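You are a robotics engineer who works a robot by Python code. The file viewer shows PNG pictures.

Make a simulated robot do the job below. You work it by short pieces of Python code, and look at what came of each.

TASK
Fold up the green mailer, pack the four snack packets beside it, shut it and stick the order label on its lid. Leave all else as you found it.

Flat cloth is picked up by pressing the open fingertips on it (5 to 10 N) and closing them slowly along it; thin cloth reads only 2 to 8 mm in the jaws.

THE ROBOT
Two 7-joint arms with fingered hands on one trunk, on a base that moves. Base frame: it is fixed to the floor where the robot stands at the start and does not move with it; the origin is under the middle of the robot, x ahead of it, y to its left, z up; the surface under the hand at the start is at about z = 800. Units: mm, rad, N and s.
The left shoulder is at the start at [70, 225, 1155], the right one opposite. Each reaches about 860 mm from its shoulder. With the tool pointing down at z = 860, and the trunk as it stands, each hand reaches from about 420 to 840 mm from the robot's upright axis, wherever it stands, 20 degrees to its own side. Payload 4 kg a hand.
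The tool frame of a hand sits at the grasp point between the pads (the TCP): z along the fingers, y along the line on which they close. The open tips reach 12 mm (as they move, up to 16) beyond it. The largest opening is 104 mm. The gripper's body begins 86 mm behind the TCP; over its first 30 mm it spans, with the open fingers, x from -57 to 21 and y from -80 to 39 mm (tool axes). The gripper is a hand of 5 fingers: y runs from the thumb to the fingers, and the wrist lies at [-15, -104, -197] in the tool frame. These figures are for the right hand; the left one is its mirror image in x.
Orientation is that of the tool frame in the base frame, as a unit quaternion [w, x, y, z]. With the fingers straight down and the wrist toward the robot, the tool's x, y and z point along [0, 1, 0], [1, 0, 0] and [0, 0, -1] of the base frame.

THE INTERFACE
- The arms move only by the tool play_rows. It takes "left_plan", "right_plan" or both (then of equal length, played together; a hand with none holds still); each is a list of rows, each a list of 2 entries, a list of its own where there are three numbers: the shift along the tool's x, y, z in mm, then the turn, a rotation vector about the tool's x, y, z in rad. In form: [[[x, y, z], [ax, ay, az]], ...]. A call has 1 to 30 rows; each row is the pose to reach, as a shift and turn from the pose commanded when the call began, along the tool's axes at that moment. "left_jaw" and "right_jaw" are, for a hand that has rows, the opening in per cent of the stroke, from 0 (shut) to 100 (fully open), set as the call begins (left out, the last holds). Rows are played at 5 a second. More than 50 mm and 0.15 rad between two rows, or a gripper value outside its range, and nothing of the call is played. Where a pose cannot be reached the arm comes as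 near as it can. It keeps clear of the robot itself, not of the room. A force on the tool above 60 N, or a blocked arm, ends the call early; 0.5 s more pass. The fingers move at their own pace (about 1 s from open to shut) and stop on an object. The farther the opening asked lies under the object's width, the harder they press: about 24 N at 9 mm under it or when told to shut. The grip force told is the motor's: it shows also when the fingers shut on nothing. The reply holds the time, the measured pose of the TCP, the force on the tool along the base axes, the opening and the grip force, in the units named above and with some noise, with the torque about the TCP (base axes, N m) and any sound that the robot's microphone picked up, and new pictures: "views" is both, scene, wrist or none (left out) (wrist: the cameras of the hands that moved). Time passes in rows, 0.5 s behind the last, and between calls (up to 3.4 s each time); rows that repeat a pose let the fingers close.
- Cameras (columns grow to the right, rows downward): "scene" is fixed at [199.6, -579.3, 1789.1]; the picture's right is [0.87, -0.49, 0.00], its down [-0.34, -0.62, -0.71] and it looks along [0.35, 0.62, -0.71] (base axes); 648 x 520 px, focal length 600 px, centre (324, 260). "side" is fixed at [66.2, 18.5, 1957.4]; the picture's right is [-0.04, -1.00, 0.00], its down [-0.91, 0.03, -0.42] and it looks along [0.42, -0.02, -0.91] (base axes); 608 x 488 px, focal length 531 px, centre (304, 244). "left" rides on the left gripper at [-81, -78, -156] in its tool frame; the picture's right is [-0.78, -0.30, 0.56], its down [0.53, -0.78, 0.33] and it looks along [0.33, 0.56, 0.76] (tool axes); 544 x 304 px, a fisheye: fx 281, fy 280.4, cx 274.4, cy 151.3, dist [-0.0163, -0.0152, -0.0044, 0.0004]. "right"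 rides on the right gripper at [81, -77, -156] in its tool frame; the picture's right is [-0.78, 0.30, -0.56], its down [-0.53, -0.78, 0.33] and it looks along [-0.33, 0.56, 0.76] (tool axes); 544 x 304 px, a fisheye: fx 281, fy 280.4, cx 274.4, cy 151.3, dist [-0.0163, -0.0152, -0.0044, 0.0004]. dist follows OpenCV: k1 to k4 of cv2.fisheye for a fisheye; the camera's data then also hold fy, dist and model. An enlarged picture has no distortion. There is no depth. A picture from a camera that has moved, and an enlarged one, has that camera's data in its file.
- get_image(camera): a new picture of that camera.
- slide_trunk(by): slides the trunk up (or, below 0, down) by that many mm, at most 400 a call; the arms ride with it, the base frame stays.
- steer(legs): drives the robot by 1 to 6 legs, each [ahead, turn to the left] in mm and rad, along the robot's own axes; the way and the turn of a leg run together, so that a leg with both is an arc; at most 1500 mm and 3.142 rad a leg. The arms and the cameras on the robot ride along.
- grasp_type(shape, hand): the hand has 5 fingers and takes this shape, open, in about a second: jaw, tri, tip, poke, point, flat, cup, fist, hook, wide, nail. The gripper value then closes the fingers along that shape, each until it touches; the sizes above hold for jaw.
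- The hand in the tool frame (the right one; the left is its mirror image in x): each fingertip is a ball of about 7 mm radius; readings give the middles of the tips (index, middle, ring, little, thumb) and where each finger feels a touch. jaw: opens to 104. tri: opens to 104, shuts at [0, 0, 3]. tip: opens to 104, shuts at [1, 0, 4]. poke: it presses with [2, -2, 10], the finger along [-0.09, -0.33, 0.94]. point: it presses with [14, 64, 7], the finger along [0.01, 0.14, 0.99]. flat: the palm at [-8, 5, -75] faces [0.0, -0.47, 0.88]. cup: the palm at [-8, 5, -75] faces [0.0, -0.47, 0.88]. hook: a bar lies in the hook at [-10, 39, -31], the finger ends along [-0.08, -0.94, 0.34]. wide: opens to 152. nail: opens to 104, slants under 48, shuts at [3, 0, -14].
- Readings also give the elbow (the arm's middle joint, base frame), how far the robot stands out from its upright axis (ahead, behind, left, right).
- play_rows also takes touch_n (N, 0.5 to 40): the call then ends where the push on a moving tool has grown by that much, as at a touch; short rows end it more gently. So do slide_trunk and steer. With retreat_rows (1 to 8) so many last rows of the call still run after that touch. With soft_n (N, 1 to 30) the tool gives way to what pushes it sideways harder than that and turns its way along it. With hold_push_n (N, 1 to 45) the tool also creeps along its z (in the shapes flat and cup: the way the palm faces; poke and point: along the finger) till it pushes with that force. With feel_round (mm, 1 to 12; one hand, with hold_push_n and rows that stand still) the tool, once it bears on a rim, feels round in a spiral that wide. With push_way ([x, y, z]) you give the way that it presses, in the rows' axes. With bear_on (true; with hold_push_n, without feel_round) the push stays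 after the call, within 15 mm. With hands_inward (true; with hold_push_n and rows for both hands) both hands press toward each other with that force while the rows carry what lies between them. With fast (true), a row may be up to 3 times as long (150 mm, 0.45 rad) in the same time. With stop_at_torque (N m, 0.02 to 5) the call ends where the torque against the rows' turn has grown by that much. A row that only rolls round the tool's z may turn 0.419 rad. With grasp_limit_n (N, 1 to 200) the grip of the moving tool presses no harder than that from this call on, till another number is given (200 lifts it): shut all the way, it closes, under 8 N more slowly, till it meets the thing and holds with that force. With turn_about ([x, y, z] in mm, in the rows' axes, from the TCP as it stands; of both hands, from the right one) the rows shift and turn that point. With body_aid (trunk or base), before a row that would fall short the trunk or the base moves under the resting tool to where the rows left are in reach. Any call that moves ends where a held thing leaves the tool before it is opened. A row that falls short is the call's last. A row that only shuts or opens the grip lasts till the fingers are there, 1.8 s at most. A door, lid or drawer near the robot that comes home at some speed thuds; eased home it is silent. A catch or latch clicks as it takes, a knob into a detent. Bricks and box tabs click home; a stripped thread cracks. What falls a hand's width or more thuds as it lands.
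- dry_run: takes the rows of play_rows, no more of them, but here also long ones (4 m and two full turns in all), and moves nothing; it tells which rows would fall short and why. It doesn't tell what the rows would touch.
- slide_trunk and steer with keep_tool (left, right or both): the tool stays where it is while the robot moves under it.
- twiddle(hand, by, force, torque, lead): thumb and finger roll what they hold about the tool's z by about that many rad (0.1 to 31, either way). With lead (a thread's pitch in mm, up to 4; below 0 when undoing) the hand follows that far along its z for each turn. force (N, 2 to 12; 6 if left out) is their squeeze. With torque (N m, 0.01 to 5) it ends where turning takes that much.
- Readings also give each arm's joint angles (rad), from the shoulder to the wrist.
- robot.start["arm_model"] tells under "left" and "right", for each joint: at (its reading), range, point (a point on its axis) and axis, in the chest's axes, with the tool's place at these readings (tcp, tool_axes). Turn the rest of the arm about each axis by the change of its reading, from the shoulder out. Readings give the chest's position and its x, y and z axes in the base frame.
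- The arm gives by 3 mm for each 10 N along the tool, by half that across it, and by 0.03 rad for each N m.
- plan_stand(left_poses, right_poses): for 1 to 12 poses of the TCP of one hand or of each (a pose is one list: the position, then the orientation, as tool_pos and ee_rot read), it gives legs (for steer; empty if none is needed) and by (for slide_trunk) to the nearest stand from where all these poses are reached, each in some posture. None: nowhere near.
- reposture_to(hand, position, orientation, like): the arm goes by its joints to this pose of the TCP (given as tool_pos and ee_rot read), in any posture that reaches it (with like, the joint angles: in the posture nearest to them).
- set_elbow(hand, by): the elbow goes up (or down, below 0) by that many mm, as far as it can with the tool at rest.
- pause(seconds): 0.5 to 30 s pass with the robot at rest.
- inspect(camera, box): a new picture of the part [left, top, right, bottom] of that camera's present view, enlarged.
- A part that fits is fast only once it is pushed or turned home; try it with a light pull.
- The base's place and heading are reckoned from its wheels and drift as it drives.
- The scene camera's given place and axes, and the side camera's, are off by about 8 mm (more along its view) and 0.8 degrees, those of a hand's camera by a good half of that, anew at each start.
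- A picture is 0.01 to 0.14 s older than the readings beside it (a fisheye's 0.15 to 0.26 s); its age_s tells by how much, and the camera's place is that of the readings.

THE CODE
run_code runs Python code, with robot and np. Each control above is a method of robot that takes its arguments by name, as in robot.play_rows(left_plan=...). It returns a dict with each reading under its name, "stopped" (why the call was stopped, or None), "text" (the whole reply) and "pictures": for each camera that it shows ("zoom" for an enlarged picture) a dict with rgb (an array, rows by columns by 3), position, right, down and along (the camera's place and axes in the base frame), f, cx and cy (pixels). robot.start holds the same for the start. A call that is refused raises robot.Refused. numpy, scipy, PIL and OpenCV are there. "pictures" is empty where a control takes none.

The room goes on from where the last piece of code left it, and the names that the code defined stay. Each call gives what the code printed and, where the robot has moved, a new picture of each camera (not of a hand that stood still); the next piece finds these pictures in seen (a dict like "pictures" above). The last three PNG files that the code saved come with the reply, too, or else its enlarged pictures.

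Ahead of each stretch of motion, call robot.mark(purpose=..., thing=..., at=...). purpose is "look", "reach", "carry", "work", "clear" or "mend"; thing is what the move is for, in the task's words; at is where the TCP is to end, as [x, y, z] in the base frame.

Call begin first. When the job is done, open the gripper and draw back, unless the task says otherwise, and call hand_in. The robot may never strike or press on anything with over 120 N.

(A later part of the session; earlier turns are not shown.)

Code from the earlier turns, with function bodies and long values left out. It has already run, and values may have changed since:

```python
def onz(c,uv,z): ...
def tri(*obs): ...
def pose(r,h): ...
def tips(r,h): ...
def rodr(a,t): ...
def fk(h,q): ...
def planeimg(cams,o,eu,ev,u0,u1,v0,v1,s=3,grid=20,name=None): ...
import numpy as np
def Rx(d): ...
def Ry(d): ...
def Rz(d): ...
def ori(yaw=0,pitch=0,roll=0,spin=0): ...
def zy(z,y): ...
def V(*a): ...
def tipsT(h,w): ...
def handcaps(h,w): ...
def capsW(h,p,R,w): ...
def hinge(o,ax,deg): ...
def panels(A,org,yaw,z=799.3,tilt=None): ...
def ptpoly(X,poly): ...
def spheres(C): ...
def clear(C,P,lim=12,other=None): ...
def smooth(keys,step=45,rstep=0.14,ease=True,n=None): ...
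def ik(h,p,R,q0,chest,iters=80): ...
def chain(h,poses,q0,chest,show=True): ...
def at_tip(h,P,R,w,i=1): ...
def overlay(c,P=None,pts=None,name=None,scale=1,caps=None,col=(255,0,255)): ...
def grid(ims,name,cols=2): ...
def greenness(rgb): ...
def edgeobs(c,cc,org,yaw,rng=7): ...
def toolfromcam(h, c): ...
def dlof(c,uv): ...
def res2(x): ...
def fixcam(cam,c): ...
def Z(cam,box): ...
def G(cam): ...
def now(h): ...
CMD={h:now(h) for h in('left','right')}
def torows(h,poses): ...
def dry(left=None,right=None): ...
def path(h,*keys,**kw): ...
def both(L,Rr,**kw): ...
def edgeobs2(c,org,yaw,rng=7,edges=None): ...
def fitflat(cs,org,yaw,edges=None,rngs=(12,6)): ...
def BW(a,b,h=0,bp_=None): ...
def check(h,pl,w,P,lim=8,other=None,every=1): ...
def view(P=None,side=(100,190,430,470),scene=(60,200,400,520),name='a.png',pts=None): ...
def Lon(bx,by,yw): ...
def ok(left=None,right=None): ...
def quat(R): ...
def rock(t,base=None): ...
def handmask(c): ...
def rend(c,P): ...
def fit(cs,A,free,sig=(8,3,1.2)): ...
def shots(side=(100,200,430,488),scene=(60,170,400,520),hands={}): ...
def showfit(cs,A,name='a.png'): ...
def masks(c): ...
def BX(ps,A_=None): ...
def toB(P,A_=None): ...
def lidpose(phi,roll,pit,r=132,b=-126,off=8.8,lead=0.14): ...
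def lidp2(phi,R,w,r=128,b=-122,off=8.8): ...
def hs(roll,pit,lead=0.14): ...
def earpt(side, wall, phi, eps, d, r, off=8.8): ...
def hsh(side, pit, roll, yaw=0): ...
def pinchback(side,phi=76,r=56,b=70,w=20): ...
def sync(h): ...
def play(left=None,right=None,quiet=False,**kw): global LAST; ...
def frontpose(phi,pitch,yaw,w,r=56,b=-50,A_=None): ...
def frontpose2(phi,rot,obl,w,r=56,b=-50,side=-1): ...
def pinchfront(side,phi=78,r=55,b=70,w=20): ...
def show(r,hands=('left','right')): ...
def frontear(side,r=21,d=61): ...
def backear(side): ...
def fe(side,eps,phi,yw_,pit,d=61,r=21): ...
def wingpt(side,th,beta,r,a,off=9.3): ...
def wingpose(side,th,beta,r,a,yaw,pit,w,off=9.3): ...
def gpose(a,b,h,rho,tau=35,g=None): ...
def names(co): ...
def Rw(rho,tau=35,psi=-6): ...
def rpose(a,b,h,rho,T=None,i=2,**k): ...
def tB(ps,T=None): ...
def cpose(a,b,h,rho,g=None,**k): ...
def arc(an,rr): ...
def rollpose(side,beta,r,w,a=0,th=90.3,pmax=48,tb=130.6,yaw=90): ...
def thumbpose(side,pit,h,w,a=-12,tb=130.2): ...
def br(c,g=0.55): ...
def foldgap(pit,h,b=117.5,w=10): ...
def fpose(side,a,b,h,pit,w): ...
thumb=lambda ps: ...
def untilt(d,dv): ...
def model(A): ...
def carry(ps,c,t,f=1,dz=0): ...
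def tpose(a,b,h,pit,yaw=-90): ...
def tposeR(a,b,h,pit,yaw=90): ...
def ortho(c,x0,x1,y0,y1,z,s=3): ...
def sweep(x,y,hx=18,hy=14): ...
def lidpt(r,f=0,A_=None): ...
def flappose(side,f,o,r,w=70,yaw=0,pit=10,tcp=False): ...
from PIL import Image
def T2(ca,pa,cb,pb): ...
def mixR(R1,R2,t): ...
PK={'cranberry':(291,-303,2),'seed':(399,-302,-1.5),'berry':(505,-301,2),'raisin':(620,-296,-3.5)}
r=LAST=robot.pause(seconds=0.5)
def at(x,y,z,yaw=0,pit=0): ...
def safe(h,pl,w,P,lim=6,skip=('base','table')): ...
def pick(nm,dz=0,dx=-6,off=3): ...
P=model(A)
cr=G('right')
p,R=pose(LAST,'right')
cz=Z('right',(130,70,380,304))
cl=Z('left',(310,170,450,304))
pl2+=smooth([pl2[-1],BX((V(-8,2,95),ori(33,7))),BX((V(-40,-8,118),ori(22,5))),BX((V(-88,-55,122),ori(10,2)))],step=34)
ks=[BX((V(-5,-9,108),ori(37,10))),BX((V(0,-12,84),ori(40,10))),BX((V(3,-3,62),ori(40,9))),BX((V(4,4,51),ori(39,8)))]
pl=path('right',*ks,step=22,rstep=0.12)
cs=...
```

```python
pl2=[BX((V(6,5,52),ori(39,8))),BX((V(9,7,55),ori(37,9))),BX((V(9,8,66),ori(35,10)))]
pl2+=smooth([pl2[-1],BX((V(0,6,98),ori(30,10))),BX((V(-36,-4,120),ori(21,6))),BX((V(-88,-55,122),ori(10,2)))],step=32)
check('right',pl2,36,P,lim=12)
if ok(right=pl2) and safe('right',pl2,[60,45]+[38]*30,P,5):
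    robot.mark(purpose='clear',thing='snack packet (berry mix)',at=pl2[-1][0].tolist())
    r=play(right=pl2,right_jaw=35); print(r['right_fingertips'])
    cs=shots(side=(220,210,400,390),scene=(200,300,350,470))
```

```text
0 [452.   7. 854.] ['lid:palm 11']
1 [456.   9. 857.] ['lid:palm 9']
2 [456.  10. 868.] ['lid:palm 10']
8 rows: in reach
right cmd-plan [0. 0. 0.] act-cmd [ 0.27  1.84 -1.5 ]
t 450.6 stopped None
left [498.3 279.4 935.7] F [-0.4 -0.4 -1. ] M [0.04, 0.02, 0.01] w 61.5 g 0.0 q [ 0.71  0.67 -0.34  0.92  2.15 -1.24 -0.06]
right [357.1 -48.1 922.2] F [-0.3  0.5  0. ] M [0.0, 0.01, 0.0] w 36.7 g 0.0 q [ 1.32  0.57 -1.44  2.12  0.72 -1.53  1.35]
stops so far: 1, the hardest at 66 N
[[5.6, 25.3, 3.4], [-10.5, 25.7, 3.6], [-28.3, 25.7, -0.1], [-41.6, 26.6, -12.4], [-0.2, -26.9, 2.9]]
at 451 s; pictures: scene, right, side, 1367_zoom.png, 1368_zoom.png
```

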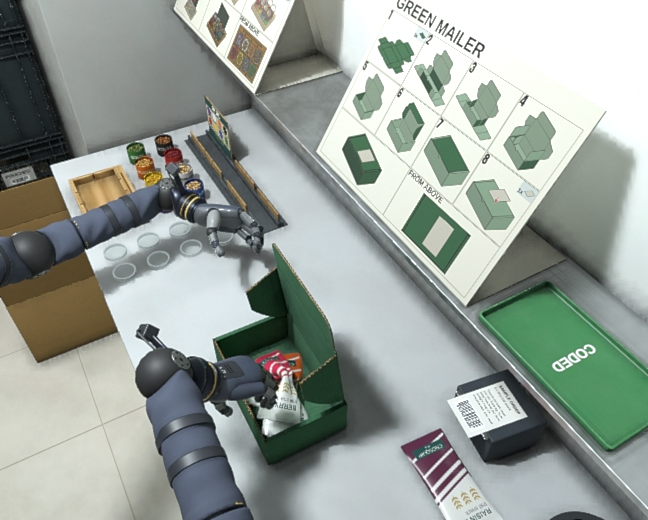

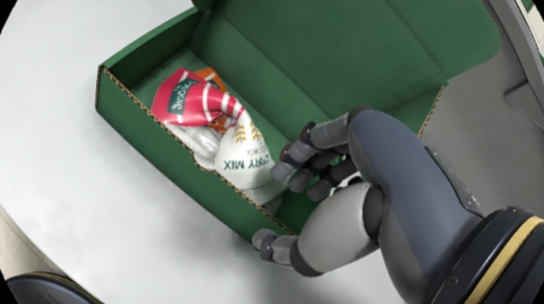

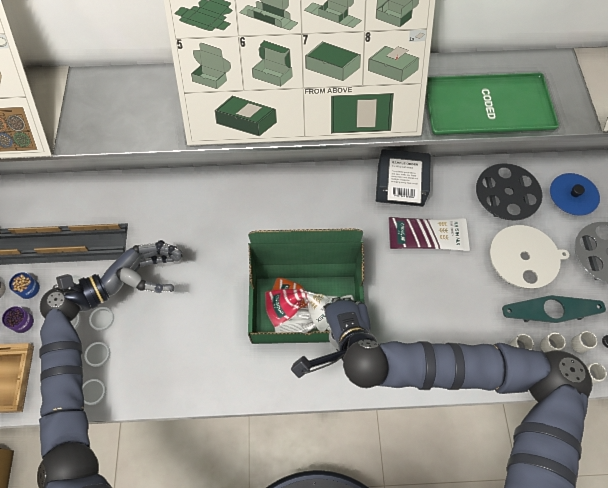

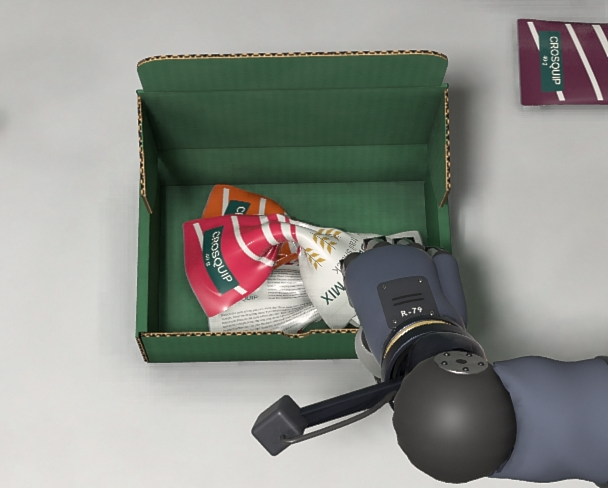

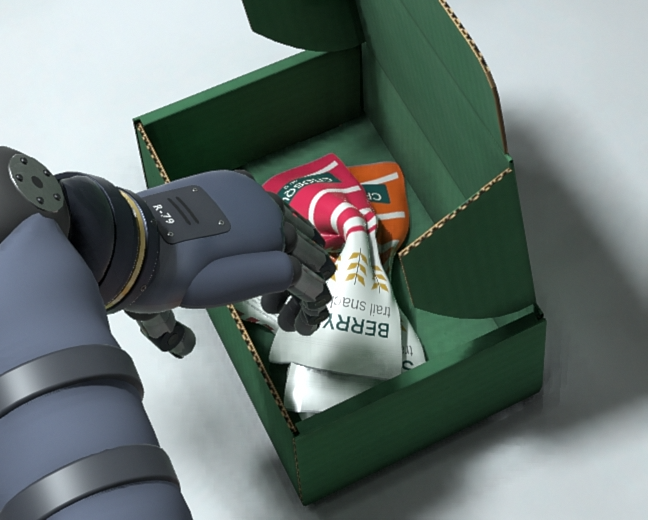

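```python
cz=Z('right',(130,50,320,230)); c1=Z('side',(255,270,365,345)); c2=Z('scene',(235,340,325,445)); cl=Z('left',(345,235,425,304))
grid([Image.fromarray(c['rgb']) for c in (cz,c1,c2,cl)],'ov.png')
```

```text
at 451 s; pictures: ov.png
```

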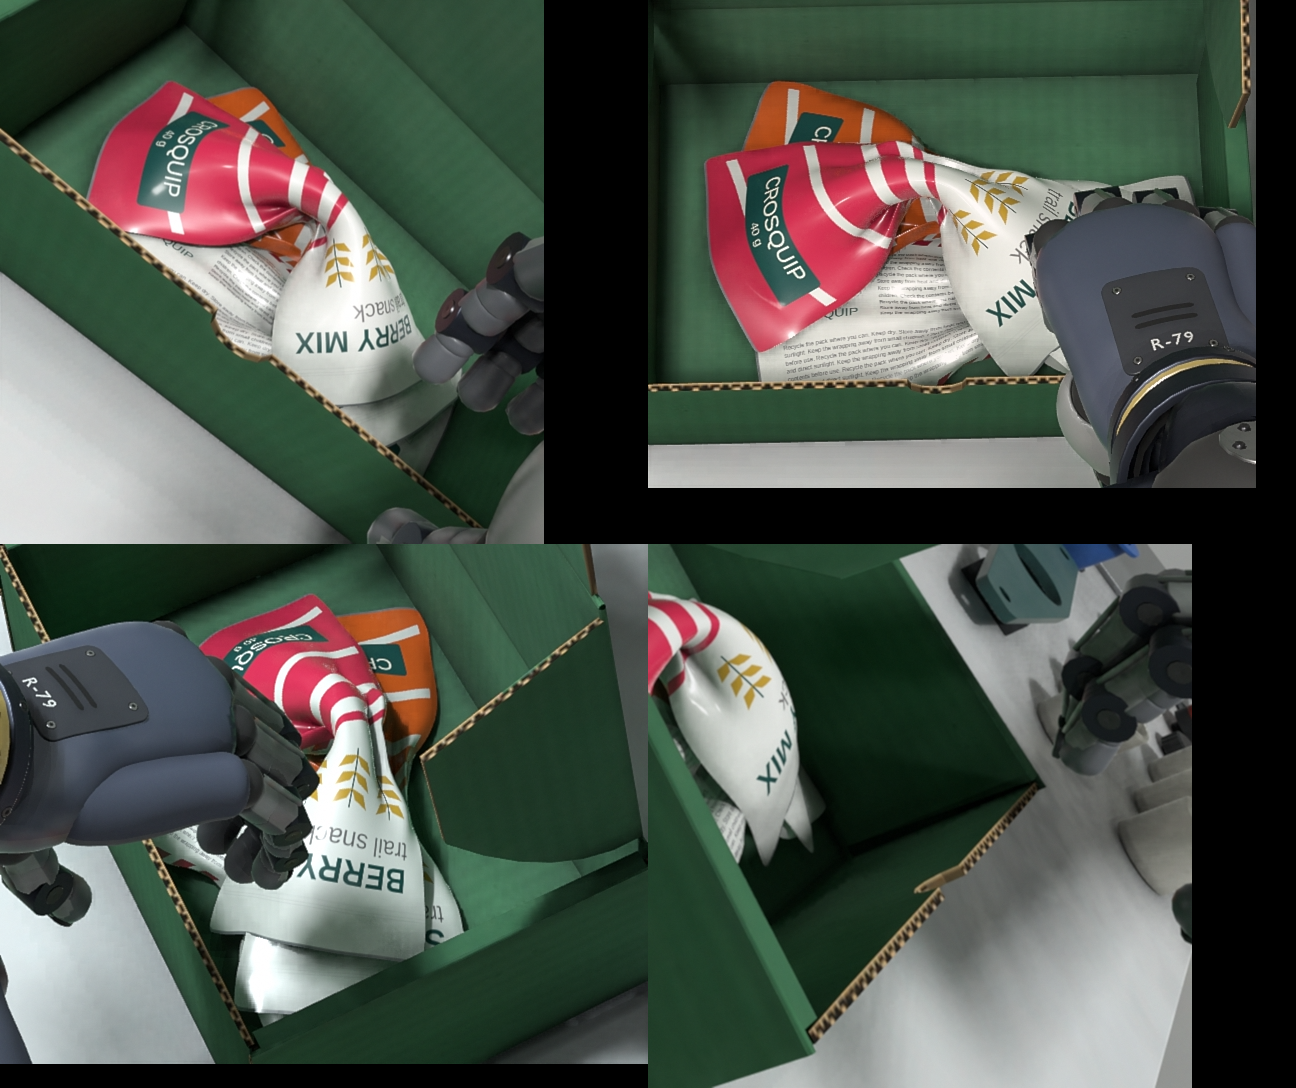

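```python
for nm,obs in [('3 near-right corner',[(c2,(212,386)),(cl,(117,321))]),('2 near-right corner',[(c2,(237,466)),(cl,(162,306))]),
   ('3 X',[(cz,(305,342)),(c1,(1000-648,315))]),('3 wheat mid',[(cz,(378,256)),(c1,(998-648,190)),(c2,(355,234))]),('3 wheat near',[(cz,(338,265)),(c1,(975-648,230)),(cl,(92,137))]),
   ('3 waist',[(cz,(325,203)),(c1,(930-648,178)),(c2,(345,162))]),('3 logo',[(cz,(183,155)),(c1,(778-648,232))]),('3 far-left',[(cz,(170,82)),(c1,(707-648,158)),(c2,(315,52))]),
   ('1 UIP',[(cz,(183,252)),(c1,(845-648,312))])]:
    x,e=tri(*obs); print(nm,toB(x).round(0),e.round(1))
print('3 near-left',toB(onz(c1,(755-648,350),822)).round(0))
print('1 near edge', toB(onz(c2,(185,318),810)).round(0), toB(onz(c2,(218,340),810)).round(0), '1 near right', toB(onz(cl,(175,268),808)).round(0))
```

```text
3 near-right corner [-60. -32.  12.] [0.1 0.1]
2 near-right corner [-65. -67.  13.] [0.3 0.3]
3 X [-39. -24.  35.] [0.7 0.7]
3 wheat mid [  5. -24.  54.] [0.9 1.6 0.8]
3 wheat near [ -7. -14.  45.] [1.  1.  0.8]
3 waist [12.  6. 51.] [3.5 3.5 3.7]
3 logo [ 2. 63. 18.] [0.4 0.4]
3 far-left [39. 94.  3.] [0.2 0.5 0.4]
1 UIP [-29.  36.  11.] [0.7 0.7]
3 near-left [-47.  72.  20.]
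1 near edge [-57.   1.   8.] [-50. -14.   8.] 1 near right [ -59. -108.    6.]
at 451 s; pictures: none, as the robot has not moved
```

```python
c1=Z('side',(360,135,460,215)); c2=Z('scene',(430,355,570,475))
grid([Image.fromarray(c1['rgb']),Image.fromarray(c2['rgb'])],'ov.png')
```

```text
at 451 s; pictures: ov.png
```

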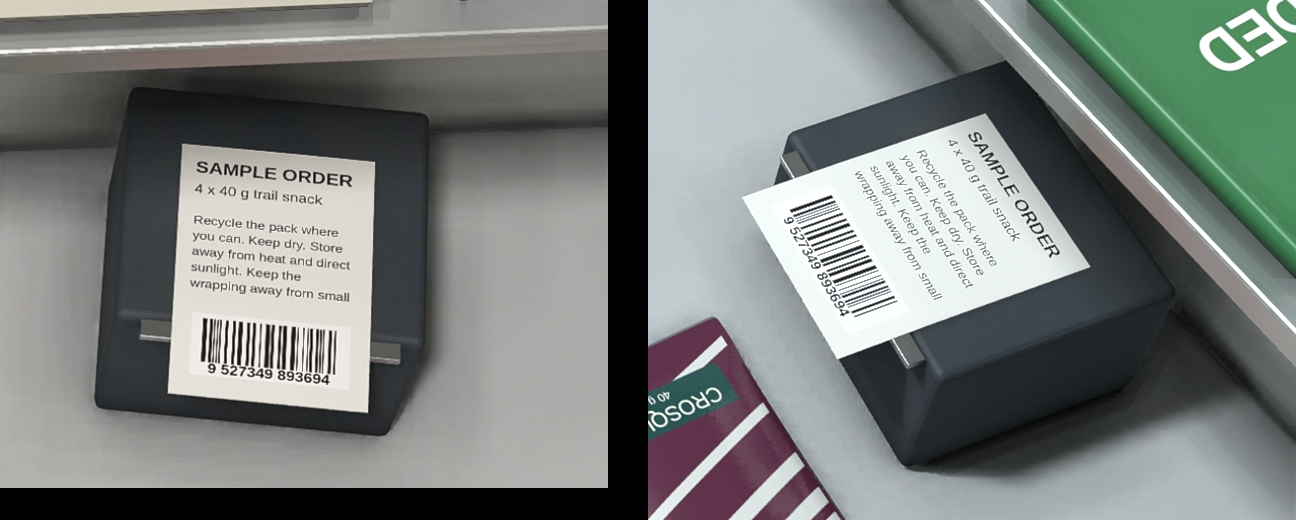

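```python
Dp={}
for nm,pa,pb in [('lab_nl',(168,394),(742,196)),('lab_nr',(368,412),(837,359)),('lab_fl',(182,144),(987,113)),('lab_fr',(375,162),(1090,267)),
  ('top_fr',(422,340),(937,378)),('top_fl',(119,317),(790,134)),('bot_fr',(386,434),(906,466)),('top_br',(428,116),(1174,293)),('plate_r',(400,362),(911,368)),('plate_l',(139,338),(781,158))]:
    x,e=tri((c1,pa),(c2,(pb[0]-648,pb[1]))); Dp[nm]=x; print(nm,x.round(1),e.round(1))
lo=lambda p: V(p[0],p[1],800)
top_bl=Dp['top_fl']+Dp['top_br']-Dp['top_fr']
DISP={'label':np.array([Dp['lab_nl'],Dp['lab_nr'],Dp['lab_fr'],Dp['lab_fl']]),
 'dfront':np.array([Dp['top_fl'],Dp['top_fr'],lo(Dp['top_fr']),lo(Dp['top_fl'])]),
 'dright':np.array([Dp['top_fr'],Dp['top_br'],lo(Dp['top_br']),lo(Dp['top_fr'])]),
 'dtop':np.array([Dp['top_fl'],Dp['top_fr'],Dp['top_br'],top_bl]),
 'dplate':np.array([Dp['plate_l'],Dp['plate_r'],Dp['plate_r']+V(12,-2,0),Dp['plate_l']+V(12,-2,0)])}
PK['raisin']=(619,-297,-3.5)
pr=lambda dz,dx=-4: pick('raisin',dz,dx=dx,off=-5)
ks=[at(352,-115,920,4),at(385,-200,910,1),at(490,-275,885,-2),pr(42,-14),pr(18),pr(7)]
pl=path('right',*ks,step=42)+[pr(2),pr(0)]
check('right',pl,100,{**P,**DISP},lim=16)
_=chain('right',[(str(i),p) for i,p in enumerate(pl)][::3],np.array(LAST['right_joint angles']),V(*LAST['chest position']))
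ok(right=pl)
```

```text
lab_nl [ 676.6 -193.8  878.5] [0.2 0.2]
lab_nr [ 665.  -268.8  878.7] [0.3 0.3]
lab_fl [ 789.6 -211.5  878.2] [0.1 0.1]
lab_fr [ 777.  -286.3  879.2] [0.3 0.3]
top_fr [ 694.2 -293.5  879.1] [1.3 1.3]
top_fl [ 712.9 -179.   876.1] [0.3 0.3]
bot_fr [ 695.3 -294.4  805.8] [0. 0.]
top_br [ 798.5 -310.6  878. ] [0.3 0.3]
plate_r [ 688.3 -284.7  875.9] [0.1 0.1]
plate_l [ 703.3 -185.9  875.3] [0. 0.]
13 [ 615. -302.  817.] ['dfront:i3 15', 'dright:i3 15', 'table:m3 6']
14 [ 615. -302.  812.] ['dfront:i3 15', 'dright:i3 15', 'table:m3 1']
15 [ 615. -302.  810.] ['dfront:i3 15', 'dright:i3 15', 'table:m3 -1']
0          err    0 0.00 margin j4 0.36 q [ 1.46  0.64 -1.59  2.15  0.78 -1.45  1.45] elb [ 211. -408. 1126.] wr [ 247. -100. 1118.]
3          err    0 0.00 margin j4 0.32 q [ 1.36  0.87 -1.48  2.19  0.79 -1.4   1.31] elb [ 158. -468. 1111.] wr [ 256. -173. 1114.]
6          err    0 0.00 margin j4 0.59 q [ 1.19  0.98 -1.29  1.93  0.83 -1.23  1.  ] elb [ 122. -492. 1089.] wr [ 328. -259. 1096.]
9          err    0 0.00 margin j6 0.92 q [ 1.15  0.77 -1.17  1.38  0.87 -1.09  0.68] elb [ 167. -445. 1064.] wr [ 442. -301. 1071.]
12         err    0 0.00 margin j4 0.89 q [ 1.14  0.54 -1.06  0.93  0.86 -0.97  0.43] elb [ 205. -383. 1046.] wr [ 507. -310. 1036.]
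15         err    0 0.00 margin j4 0.82 q [ 1.09  0.49 -1.    0.85  0.81 -0.92  0.39] elb [ 206. -370. 1030.] wr [ 510. -310. 1007.]
16 rows: in reach
at 451 s; pictures: scene, side
```

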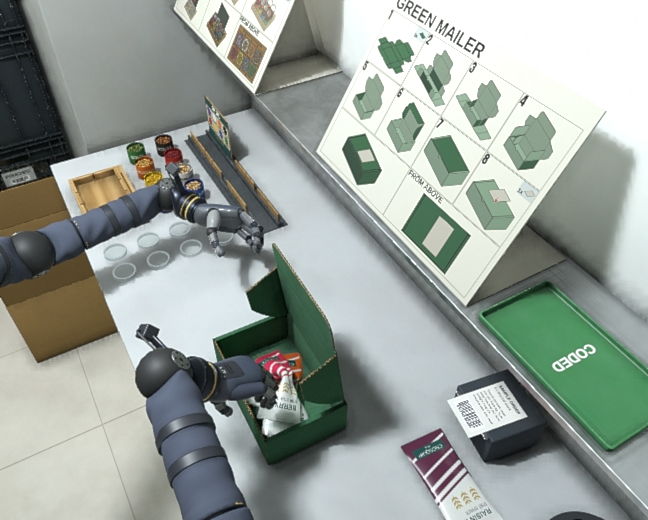

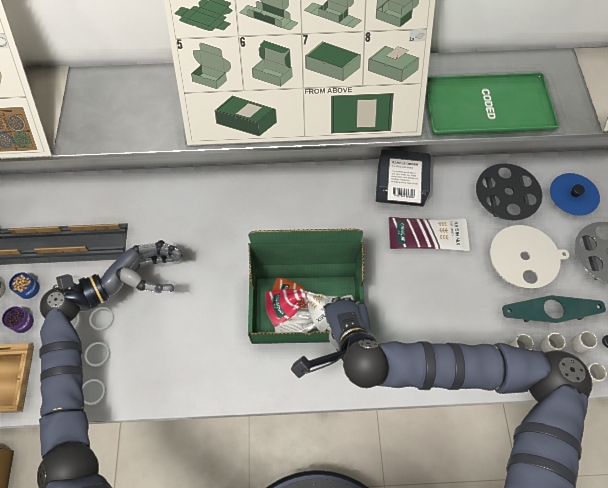

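```python
robot.mark(purpose='reach',thing='snack packet (raisin mix)',at=pl[-1][0].tolist())
r=play(right=pl,right_jaw=96); print(tips(r,'right').round(1))
cs=shots(side=(230,215,390,365),scene=(200,300,350,470))
```

```text
right cmd-plan [0. 0. 0.] act-cmd [1.3  1.65 1.  ]
t 454.4 stopped None
left [497.8 279.3 936.2] F [ 0.3 -0.4 -0.6] M [-0.03, -0.01, -0.02] w 61.5 g 0.2 q [ 0.71  0.68 -0.34  0.93  2.15 -1.24 -0.05]
right [ 616.  -300.1  811. ] F [-1.1  0.1  3.1] M [0.01, -0.13, -0.01] w 97.3 g 0.1 q [ 1.25  0.55 -1.39  0.85  1.05 -0.81  0.51]
right_touch: [-, [-8.8, 59.4, 12.6], -, -, -] | stops so far: 1, the hardest at 66 N
[[ 672.7 -297.3  808.3]
 [ 671.9 -314.8  807.5]
 [ 671.3 -332.   811.6]
 [ 669.1 -346.1  829.9]
 [ 558.4 -295.8  808.6]]
at 454 s; pictures: scene, right, side, 1379_zoom.png, 1380_zoom.png
```

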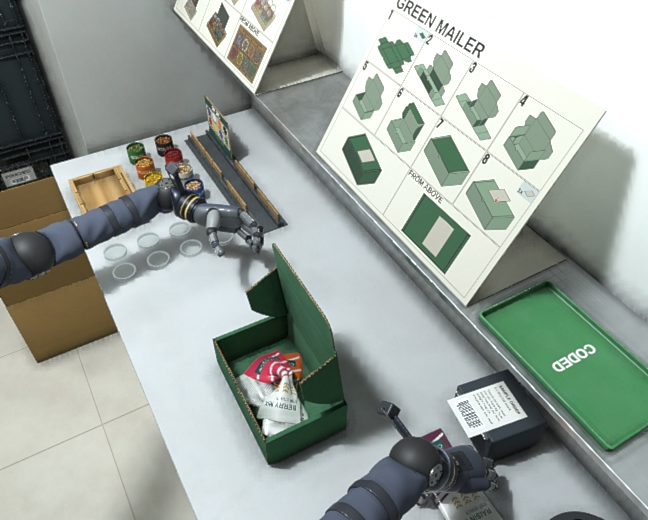

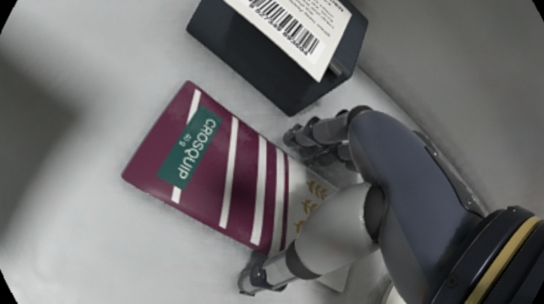

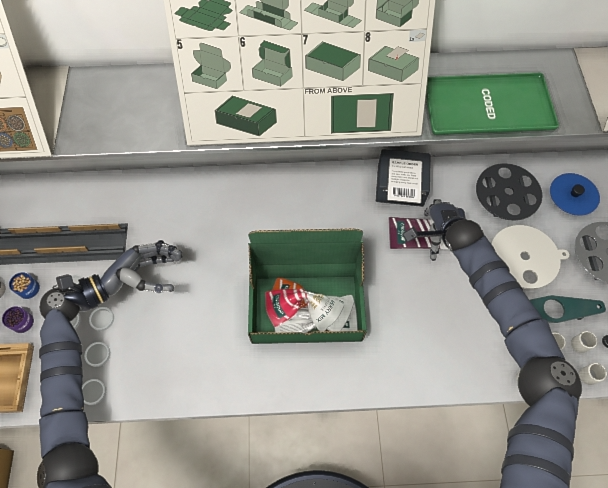

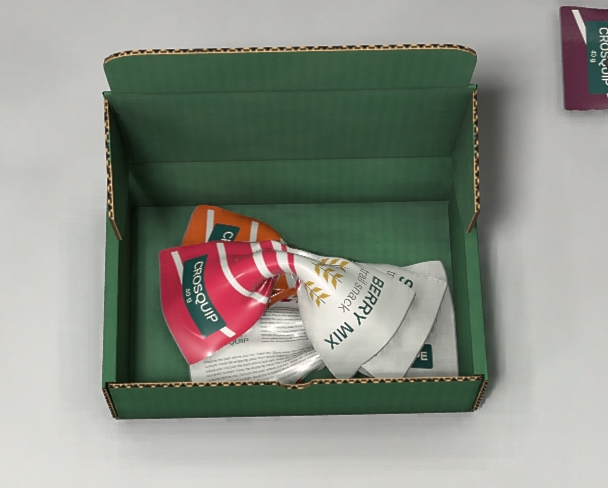

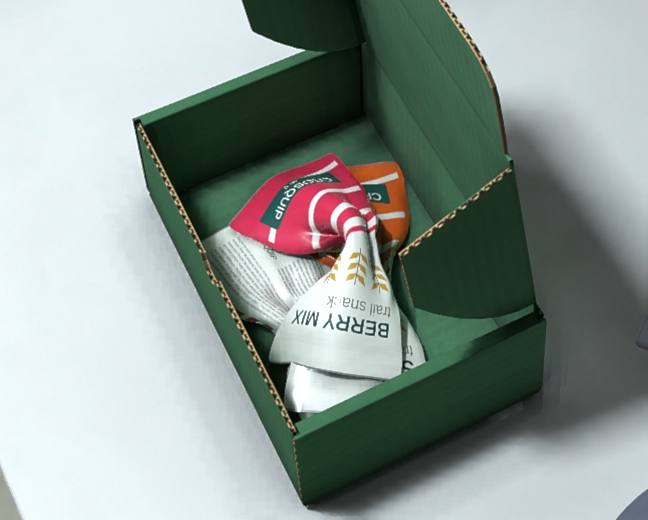

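```python
cr_lab=G('right'); cz_lab=Z('right',(180,0,390,130))
k=pick('raisin',0.3,dx=-3,off=-5)
r=play(right=[k]*8,right_jaw=0,grasp_limit_n=16); print(tips(r,'right').round(1))
```

```text
right cmd-plan [0. 0. 0.] act-cmd [ 0.4   0.21 -0.3 ]
t 456.4 stopped None
left [497.8 279.2 936.2] F [ 0.1 -0.5  0.7] M [-0.01, 0.02, 0.02] w 61.5 g 0.0 q [ 0.71  0.68 -0.34  0.93  2.15 -1.24 -0.05]
right [ 616.1 -301.6  810. ] F [ 1.5 -0.7  3.4] M [0.04, -0.06, -0.01] w 55.6 g 0.1 q [ 1.25  0.54 -1.38  0.84  1.05 -0.81  0.5 ]
left_mean force: [-0.19, 0.0, 0.0] | right_mean force: [0.61, -0.11, 3.01] | right_touch: [[9.5, 35.9, 12.2], -, -, -, [4.3, -38.7, 11.7]] | stops so far: 1, the hardest at 66 N
[[ 651.4 -297.9  806.2]
 [ 651.  -314.8  806.6]
 [ 644.  -331.7  810.7]
 [ 656.5 -347.1  822.1]
 [ 580.9 -300.   806.7]]
at 457 s; pictures: scene, right, side, 1383_zoom.png
```

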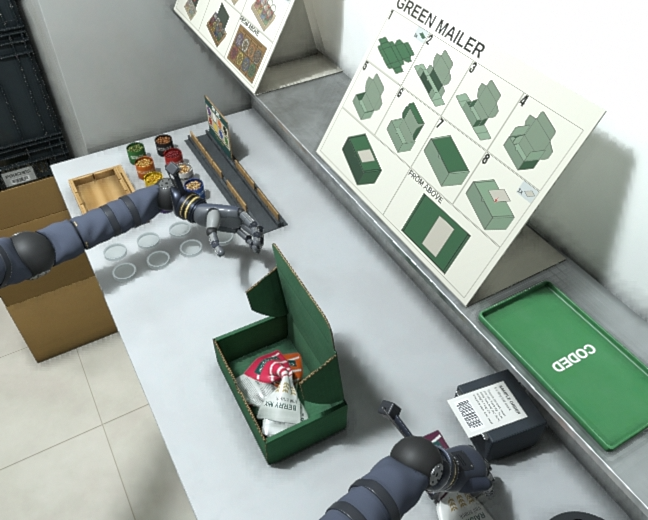

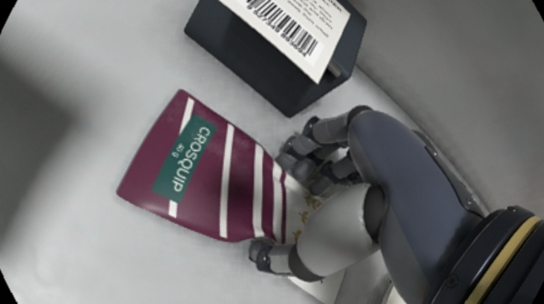

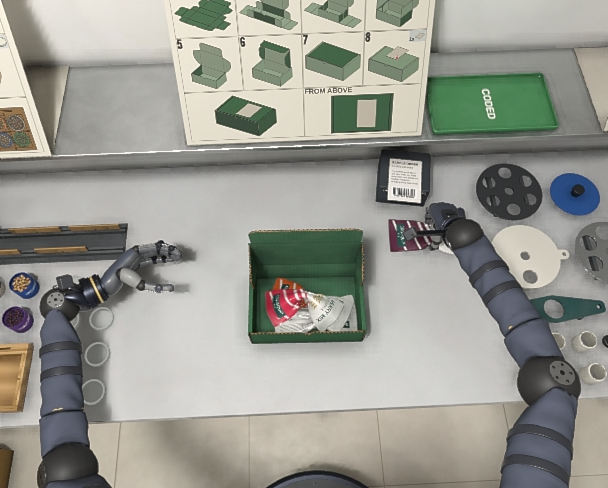

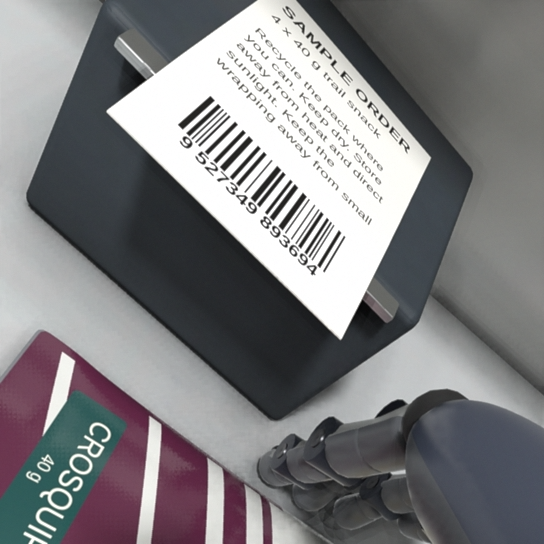

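```python
d=robot.dry_run(right_plan=[[[0,0,0],[0,0,0]]]); print(d['text'][:500])
c2_=Z('right',(110,60,410,304)); c3=Z('side',(365,180,505,280))
grid([Image.fromarray(c2_['rgb']),Image.fromarray(c3['rgb'])],'ov.png')
```

```text
every row is in reach
right fingertips at the last pose, as now bent (base frame): [[612.0, -292.0, 809.0], [613.0, -312.0, 808.0], [613.0, -329.0, 811.0], [654.0, -347.0, 823.0], [596.0, -300.0, 809.0]]
at 459 s; pictures: scene, right, side, ov.png
```

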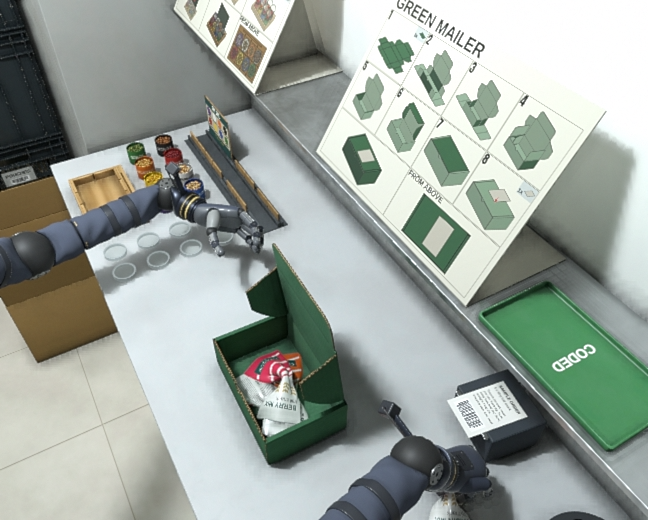

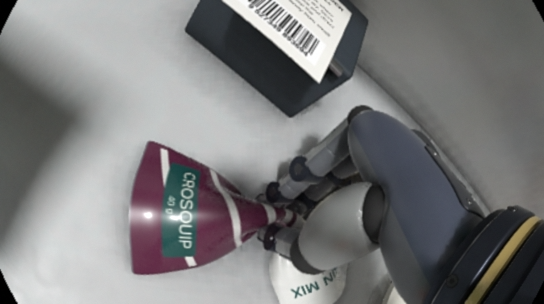

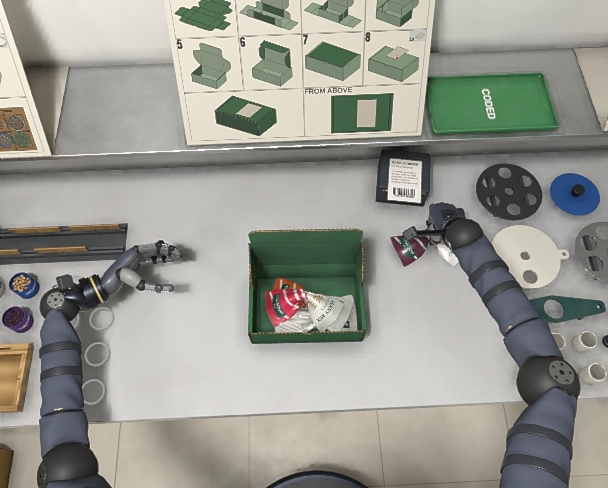

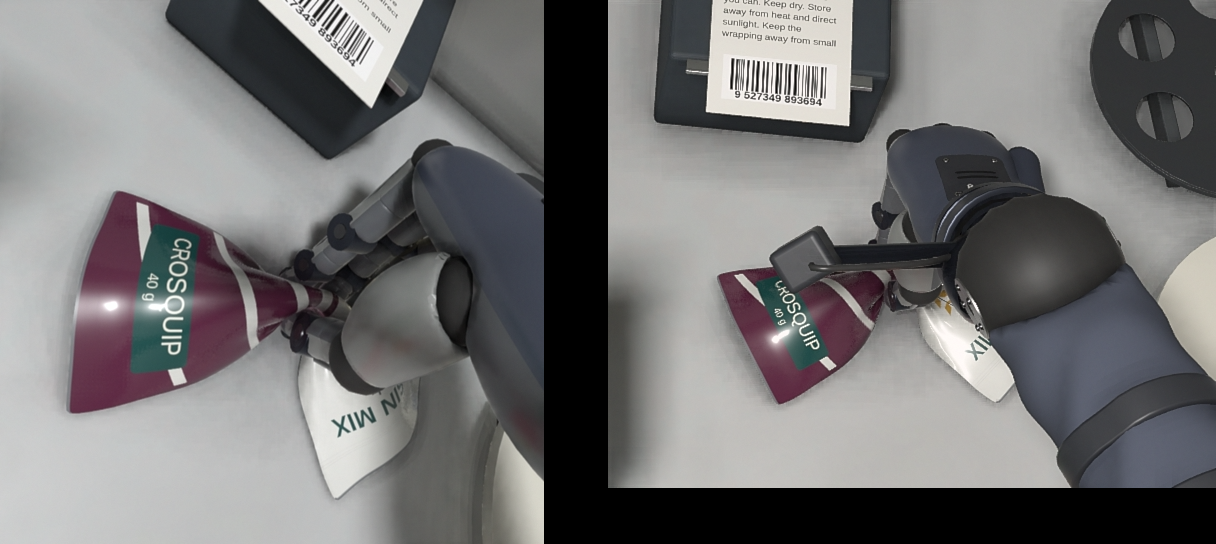

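```python
p0,R0p=CMD['right']
ks=[(p0+V(-12,2,32),R0p),at(520,-290,905,-2,3),at(410,-240,940,0,6),BX((V(-86,-150,148),ori(3,9))),BX((V(-84,-55,149),ori(5,14))),BX((V(-45,0,146),ori(6,22))),BX((V(12,0,135),ori(6,32)))]
pl=path('right',*ks,step=38)
check('right',pl,66,{**P,**DISP},lim=14)
if ok(right=pl) and safe('right',pl,66,{**P,**DISP},8):
    robot.mark(purpose='carry',thing='snack packet (raisin mix)',at=BX((V(34,0,66),ori()))[0].tolist())
    r=play(right=pl,right_jaw=0); print(r['right_fingertips'])
    cs=shots(side=(220,210,400,390),scene=(180,260,380,490))
```

```text
18 [458.   2. 937.] ['lid:r3 8']
19 rows: in reach
right cmd-plan [0. 0. 0.] act-cmd [ 0.37 -0.23 -1.  ]
t 463.6 stopped None
left [498.3 279.1 935.9] F [ 0.6 -0.3  0.5] M [-0.01, 0.01, 0.0] w 61.5 g 0.0 q [ 0.71  0.67 -0.34  0.92  2.15 -1.24 -0.06]
right [458.7   2.  935.7] F [-0.5  0.  -0.8] M [-0.03, -0.03, -0.01] w 0.9 g 15.7 q [ 1.27  0.4  -1.59  1.91  0.07 -1.44  1.55]
stops so far: 1, the hardest at 66 N
[[9.2, -3.0, 1.9], [-11.1, -1.7, 4.1], [-28.9, -0.8, 1.3], [-43.1, 41.2, -13.0], [1.3, -16.9, 1.8]]
at 464 s; pictures: scene, right, side, 1392_zoom.png, 1393_zoom.png
```

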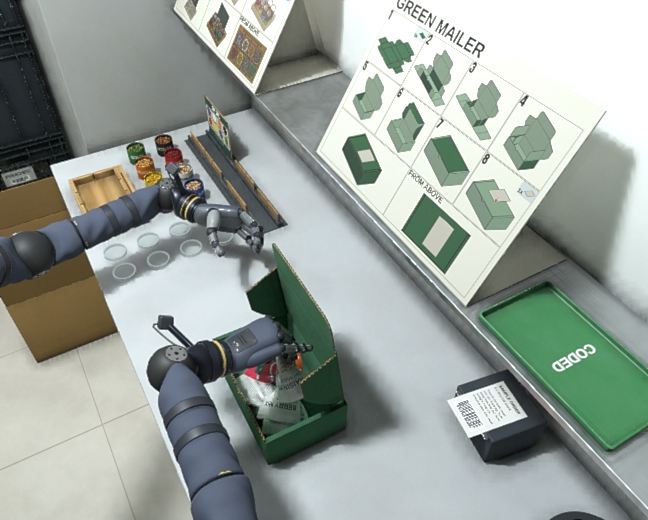

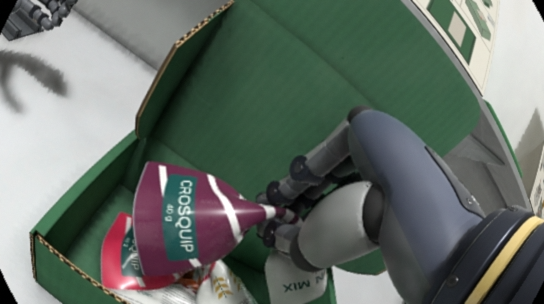

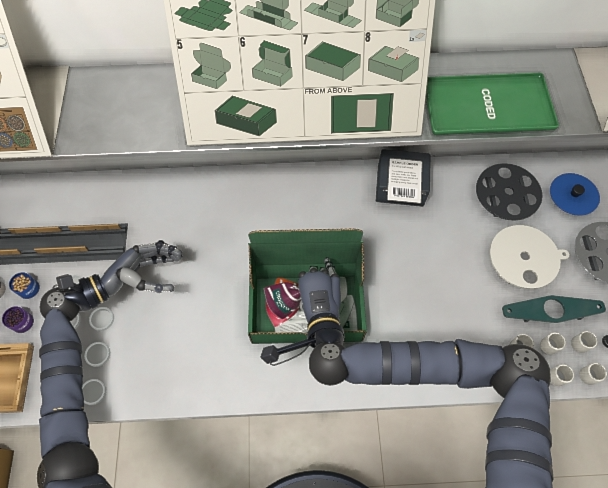

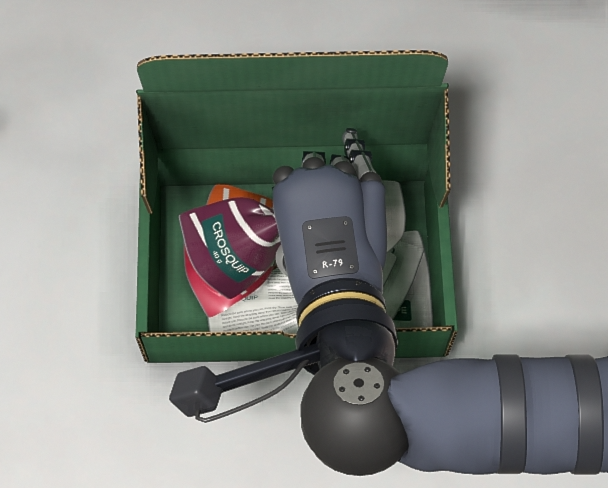

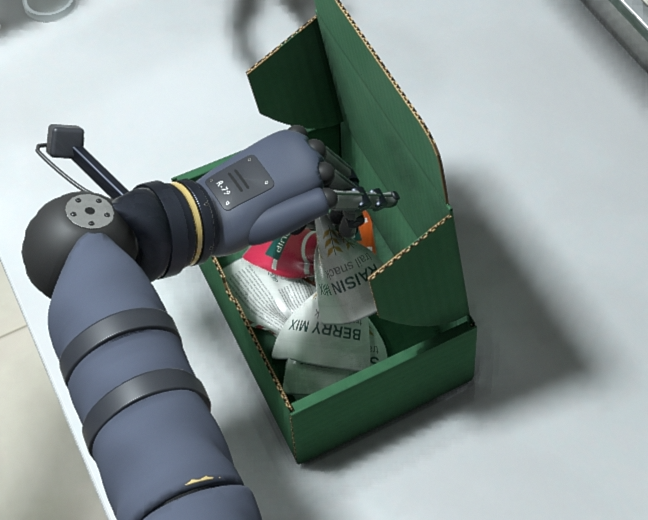

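```python
cr=G('right'); p,R=pose(LAST,'right'); print(toB(p))
for pa,pb in [((147,162),(180,214)),((142,276),(228,298))]:
    x,e=tri((cr,pa),(cs[0],pb)); print(toB(x).round(1),(R.T@(x-p)).round(1),e)
for z in (860,875,890):
    print(z,toB(onz(cs[1],(319,322),z)).round(0),toB(onz(cs[1],(378,311),z)).round(0), toB(onz(cs[0],(405,220),z)).round(0))
ks=[BX((V(25,-3,118),ori(7,40))),BX((V(33,-4,98),ori(8,42))),BX((V(37,0,74),ori(8,40)))]
pl=path('right',*ks,step=18,rstep=0.12)
check('right',pl,68,P,lim=14)
for p,R in pl: print(toB(p+R@V(-43,41,-13)).round(0),end=' ')
ok(right=pl)
```

```text
[ 12.37  -0.22 134.  ]
[ 10.2  89.8 102.2] [ 89.8 -10.4  30.6] [0.35 0.35]
[-47.2  53.   68.2] [ 59.4 -80.1  27.6] [0.48 0.48]
860 [-24. -47.  58.] [ 22. -59.  58.] [ 19. -88.  58.]
875 [-27. -56.  73.] [ 18. -68.  73.] [ 14. -86.  73.]
890 [-30. -64.  88.] [ 14. -77.  88.] [  8. -85.  88.]
0 [467.  -0. 927.] ['lid:r3 1']
1 [476.  -2. 909.] ['lid:r3 -4']
2 [482.  -1. 889.] ['lid:r3 -7']
3 [483.   2. 876.] ['back:m3 11', 'lid:r3 -7']
[ 50. -42. 160.] [ 58. -43. 144.] [ 64. -42. 124.] [ 66. -39. 110.] 4 rows: in reach
at 468 s; pictures: scene, side
```

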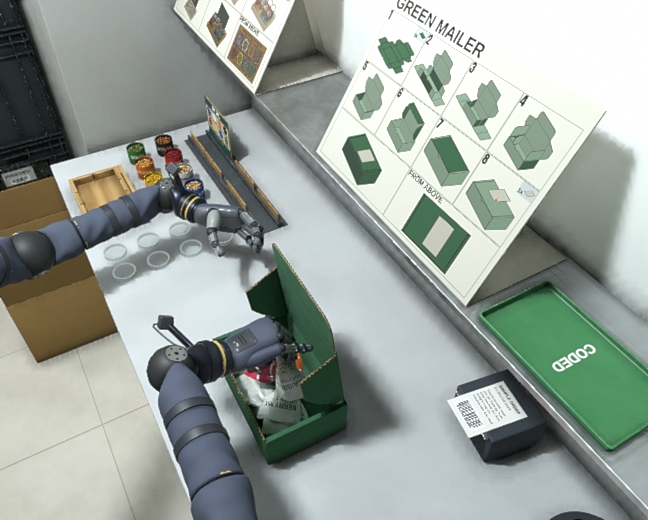

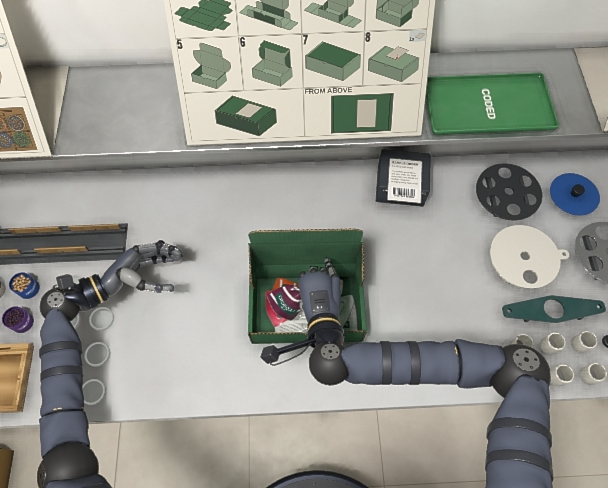

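```python
ks=[BX((V(24,-3,118),ori(7,40))),BX((V(31,-4,98),ori(8,42))),BX((V(35,0,68),ori(8,38)))]
pl=path('right',*ks,step=18,rstep=0.12)
for p,R in pl: print(toB(p+R@V(-43,41,-13)).round(0),end=' ')
if ok(right=pl) and safe('right',pl,4,P,8):
    r=play(right=pl); print(r['right_fingertips'])
    cs=shots(side=(220,210,400,390),scene=(180,260,380,490))
```

```text
[ 49. -42. 161.] [ 54. -43. 149.] [ 60. -43. 131.] [ 63. -42. 115.] [ 65. -39. 103.] 5 rows: in reach
right cmd-plan [0. 0. 0.] act-cmd [-0.22 -0.09 -1.2 ]
t 472.6 stopped None
left [498.3 279.3 935.9] F [ 0.1 -0.7 -0.1] M [0.02, 0.0, -0.04] w 61.5 g 0.1 q [ 0.71  0.67 -0.34  0.92  2.15 -1.24 -0.06]
right [481.1   1.5 868.5] F [ 1.   0.  -0.1] M [0.01, 0.04, 0.01] w 0.7 g 15.9 q [ 1.17  0.39 -1.71  1.75 -0.21 -1.28  1.72]
stops so far: 1, the hardest at 66 N
[[9.2, -3.0, 1.9], [-13.1, -1.6, 3.9], [-28.0, -0.9, 0.2], [-43.1, 41.2, -13.0], [-1.0, -17.6, 1.9]]
at 473 s; pictures: scene, right, side, 1400_zoom.png, 1401_zoom.png
```

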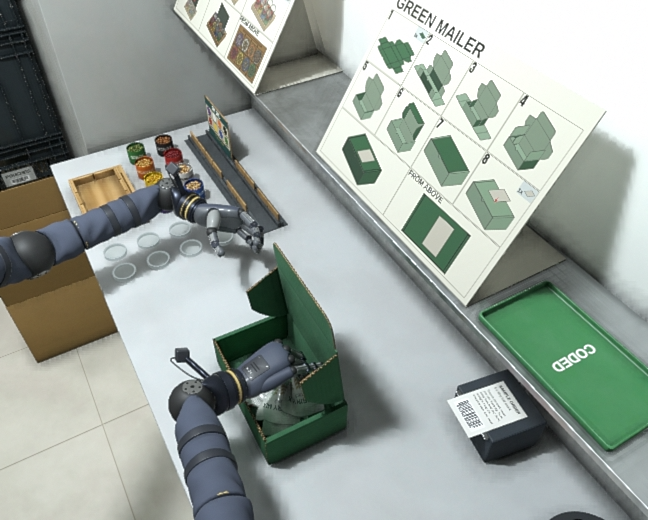

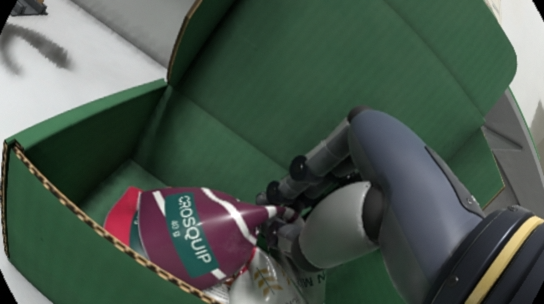

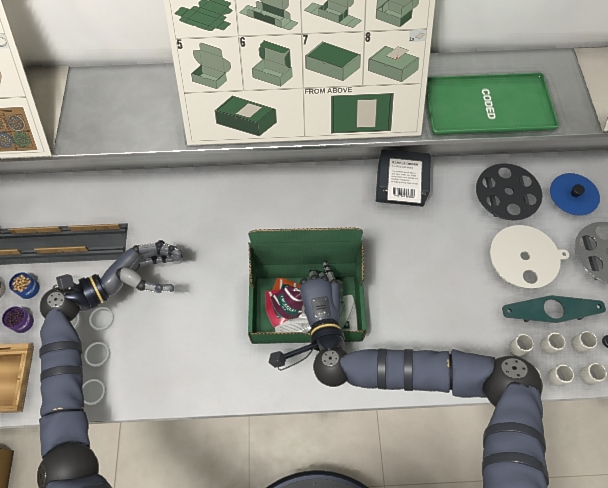

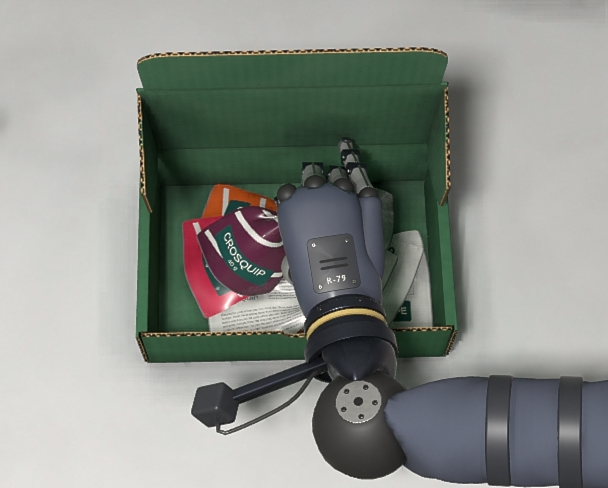

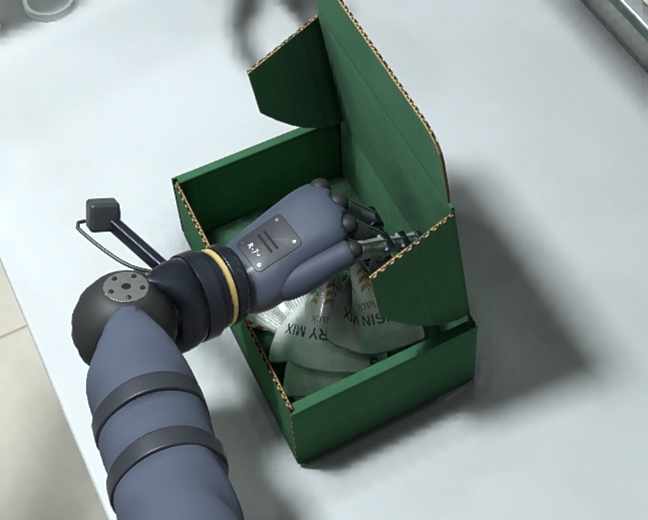

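```python
pl2=[BX((V(35,0,68),ori(8,38))),BX((V(34,0,71),ori(8,37))),BX((V(28,0,84),ori(8,35)))]
pl2+=smooth([pl2[-1],BX((V(5,2,112),ori(6,29))),BX((V(-45,6,135),ori(3,22)))],step=28)
check('right',pl2,37,P,lim=12)
if ok(right=pl2) and safe('right',pl2,37,P,3):
    robot.mark(purpose='clear',thing='snack packet (raisin mix)',at=pl2[-1][0].tolist())
    r=play(right=pl2,right_jaw=35,grasp_limit_n=200); print(r['right_fingertips'])
    cz=Z('right',(100,90,380,304)); c1=Z('side',(245,255,370,350)); c2=Z('scene',(225,330,345,460)); cl=Z('left',(325,215,425,304))
    grid([Image.fromarray(c['rgb']) for c in (cz,c1,c2,cl)],'ov.png')
```

```text
0 [481.   2. 870.] ['back:m3 10', 'lid:r3 9']
1 [480.   2. 873.] ['back:m3 12', 'lid:r3 9']
7 rows: in reach
right cmd-plan [0. 0. 0.] act-cmd [-1.12  2.77  0.  ]
t 476.8 stopped None
left [498.3 279.1 936. ] F [ 0.6 -0.2  0.3] M [0.01, -0.03, 0.02] w 61.5 g 0.0 q [ 0.71  0.68 -0.34  0.93  2.15 -1.24 -0.05]
right [400.4  12.6 936.7] F [0.1 0.  0.2] M [0.01, 0.02, -0.01] w 37.1 g 0.0 q [ 1.3   0.34 -1.55  2.02  0.28 -1.66  1.56]
stops so far: 1, the hardest at 66 N
[[6.0, 25.4, 3.6], [-10.0, 25.5, 3.8], [-26.7, 26.2, -0.2], [-43.1, 28.2, -12.5], [0.5, -27.0, 3.2]]
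at 477 s; pictures: scene, right, side, ov.png
```

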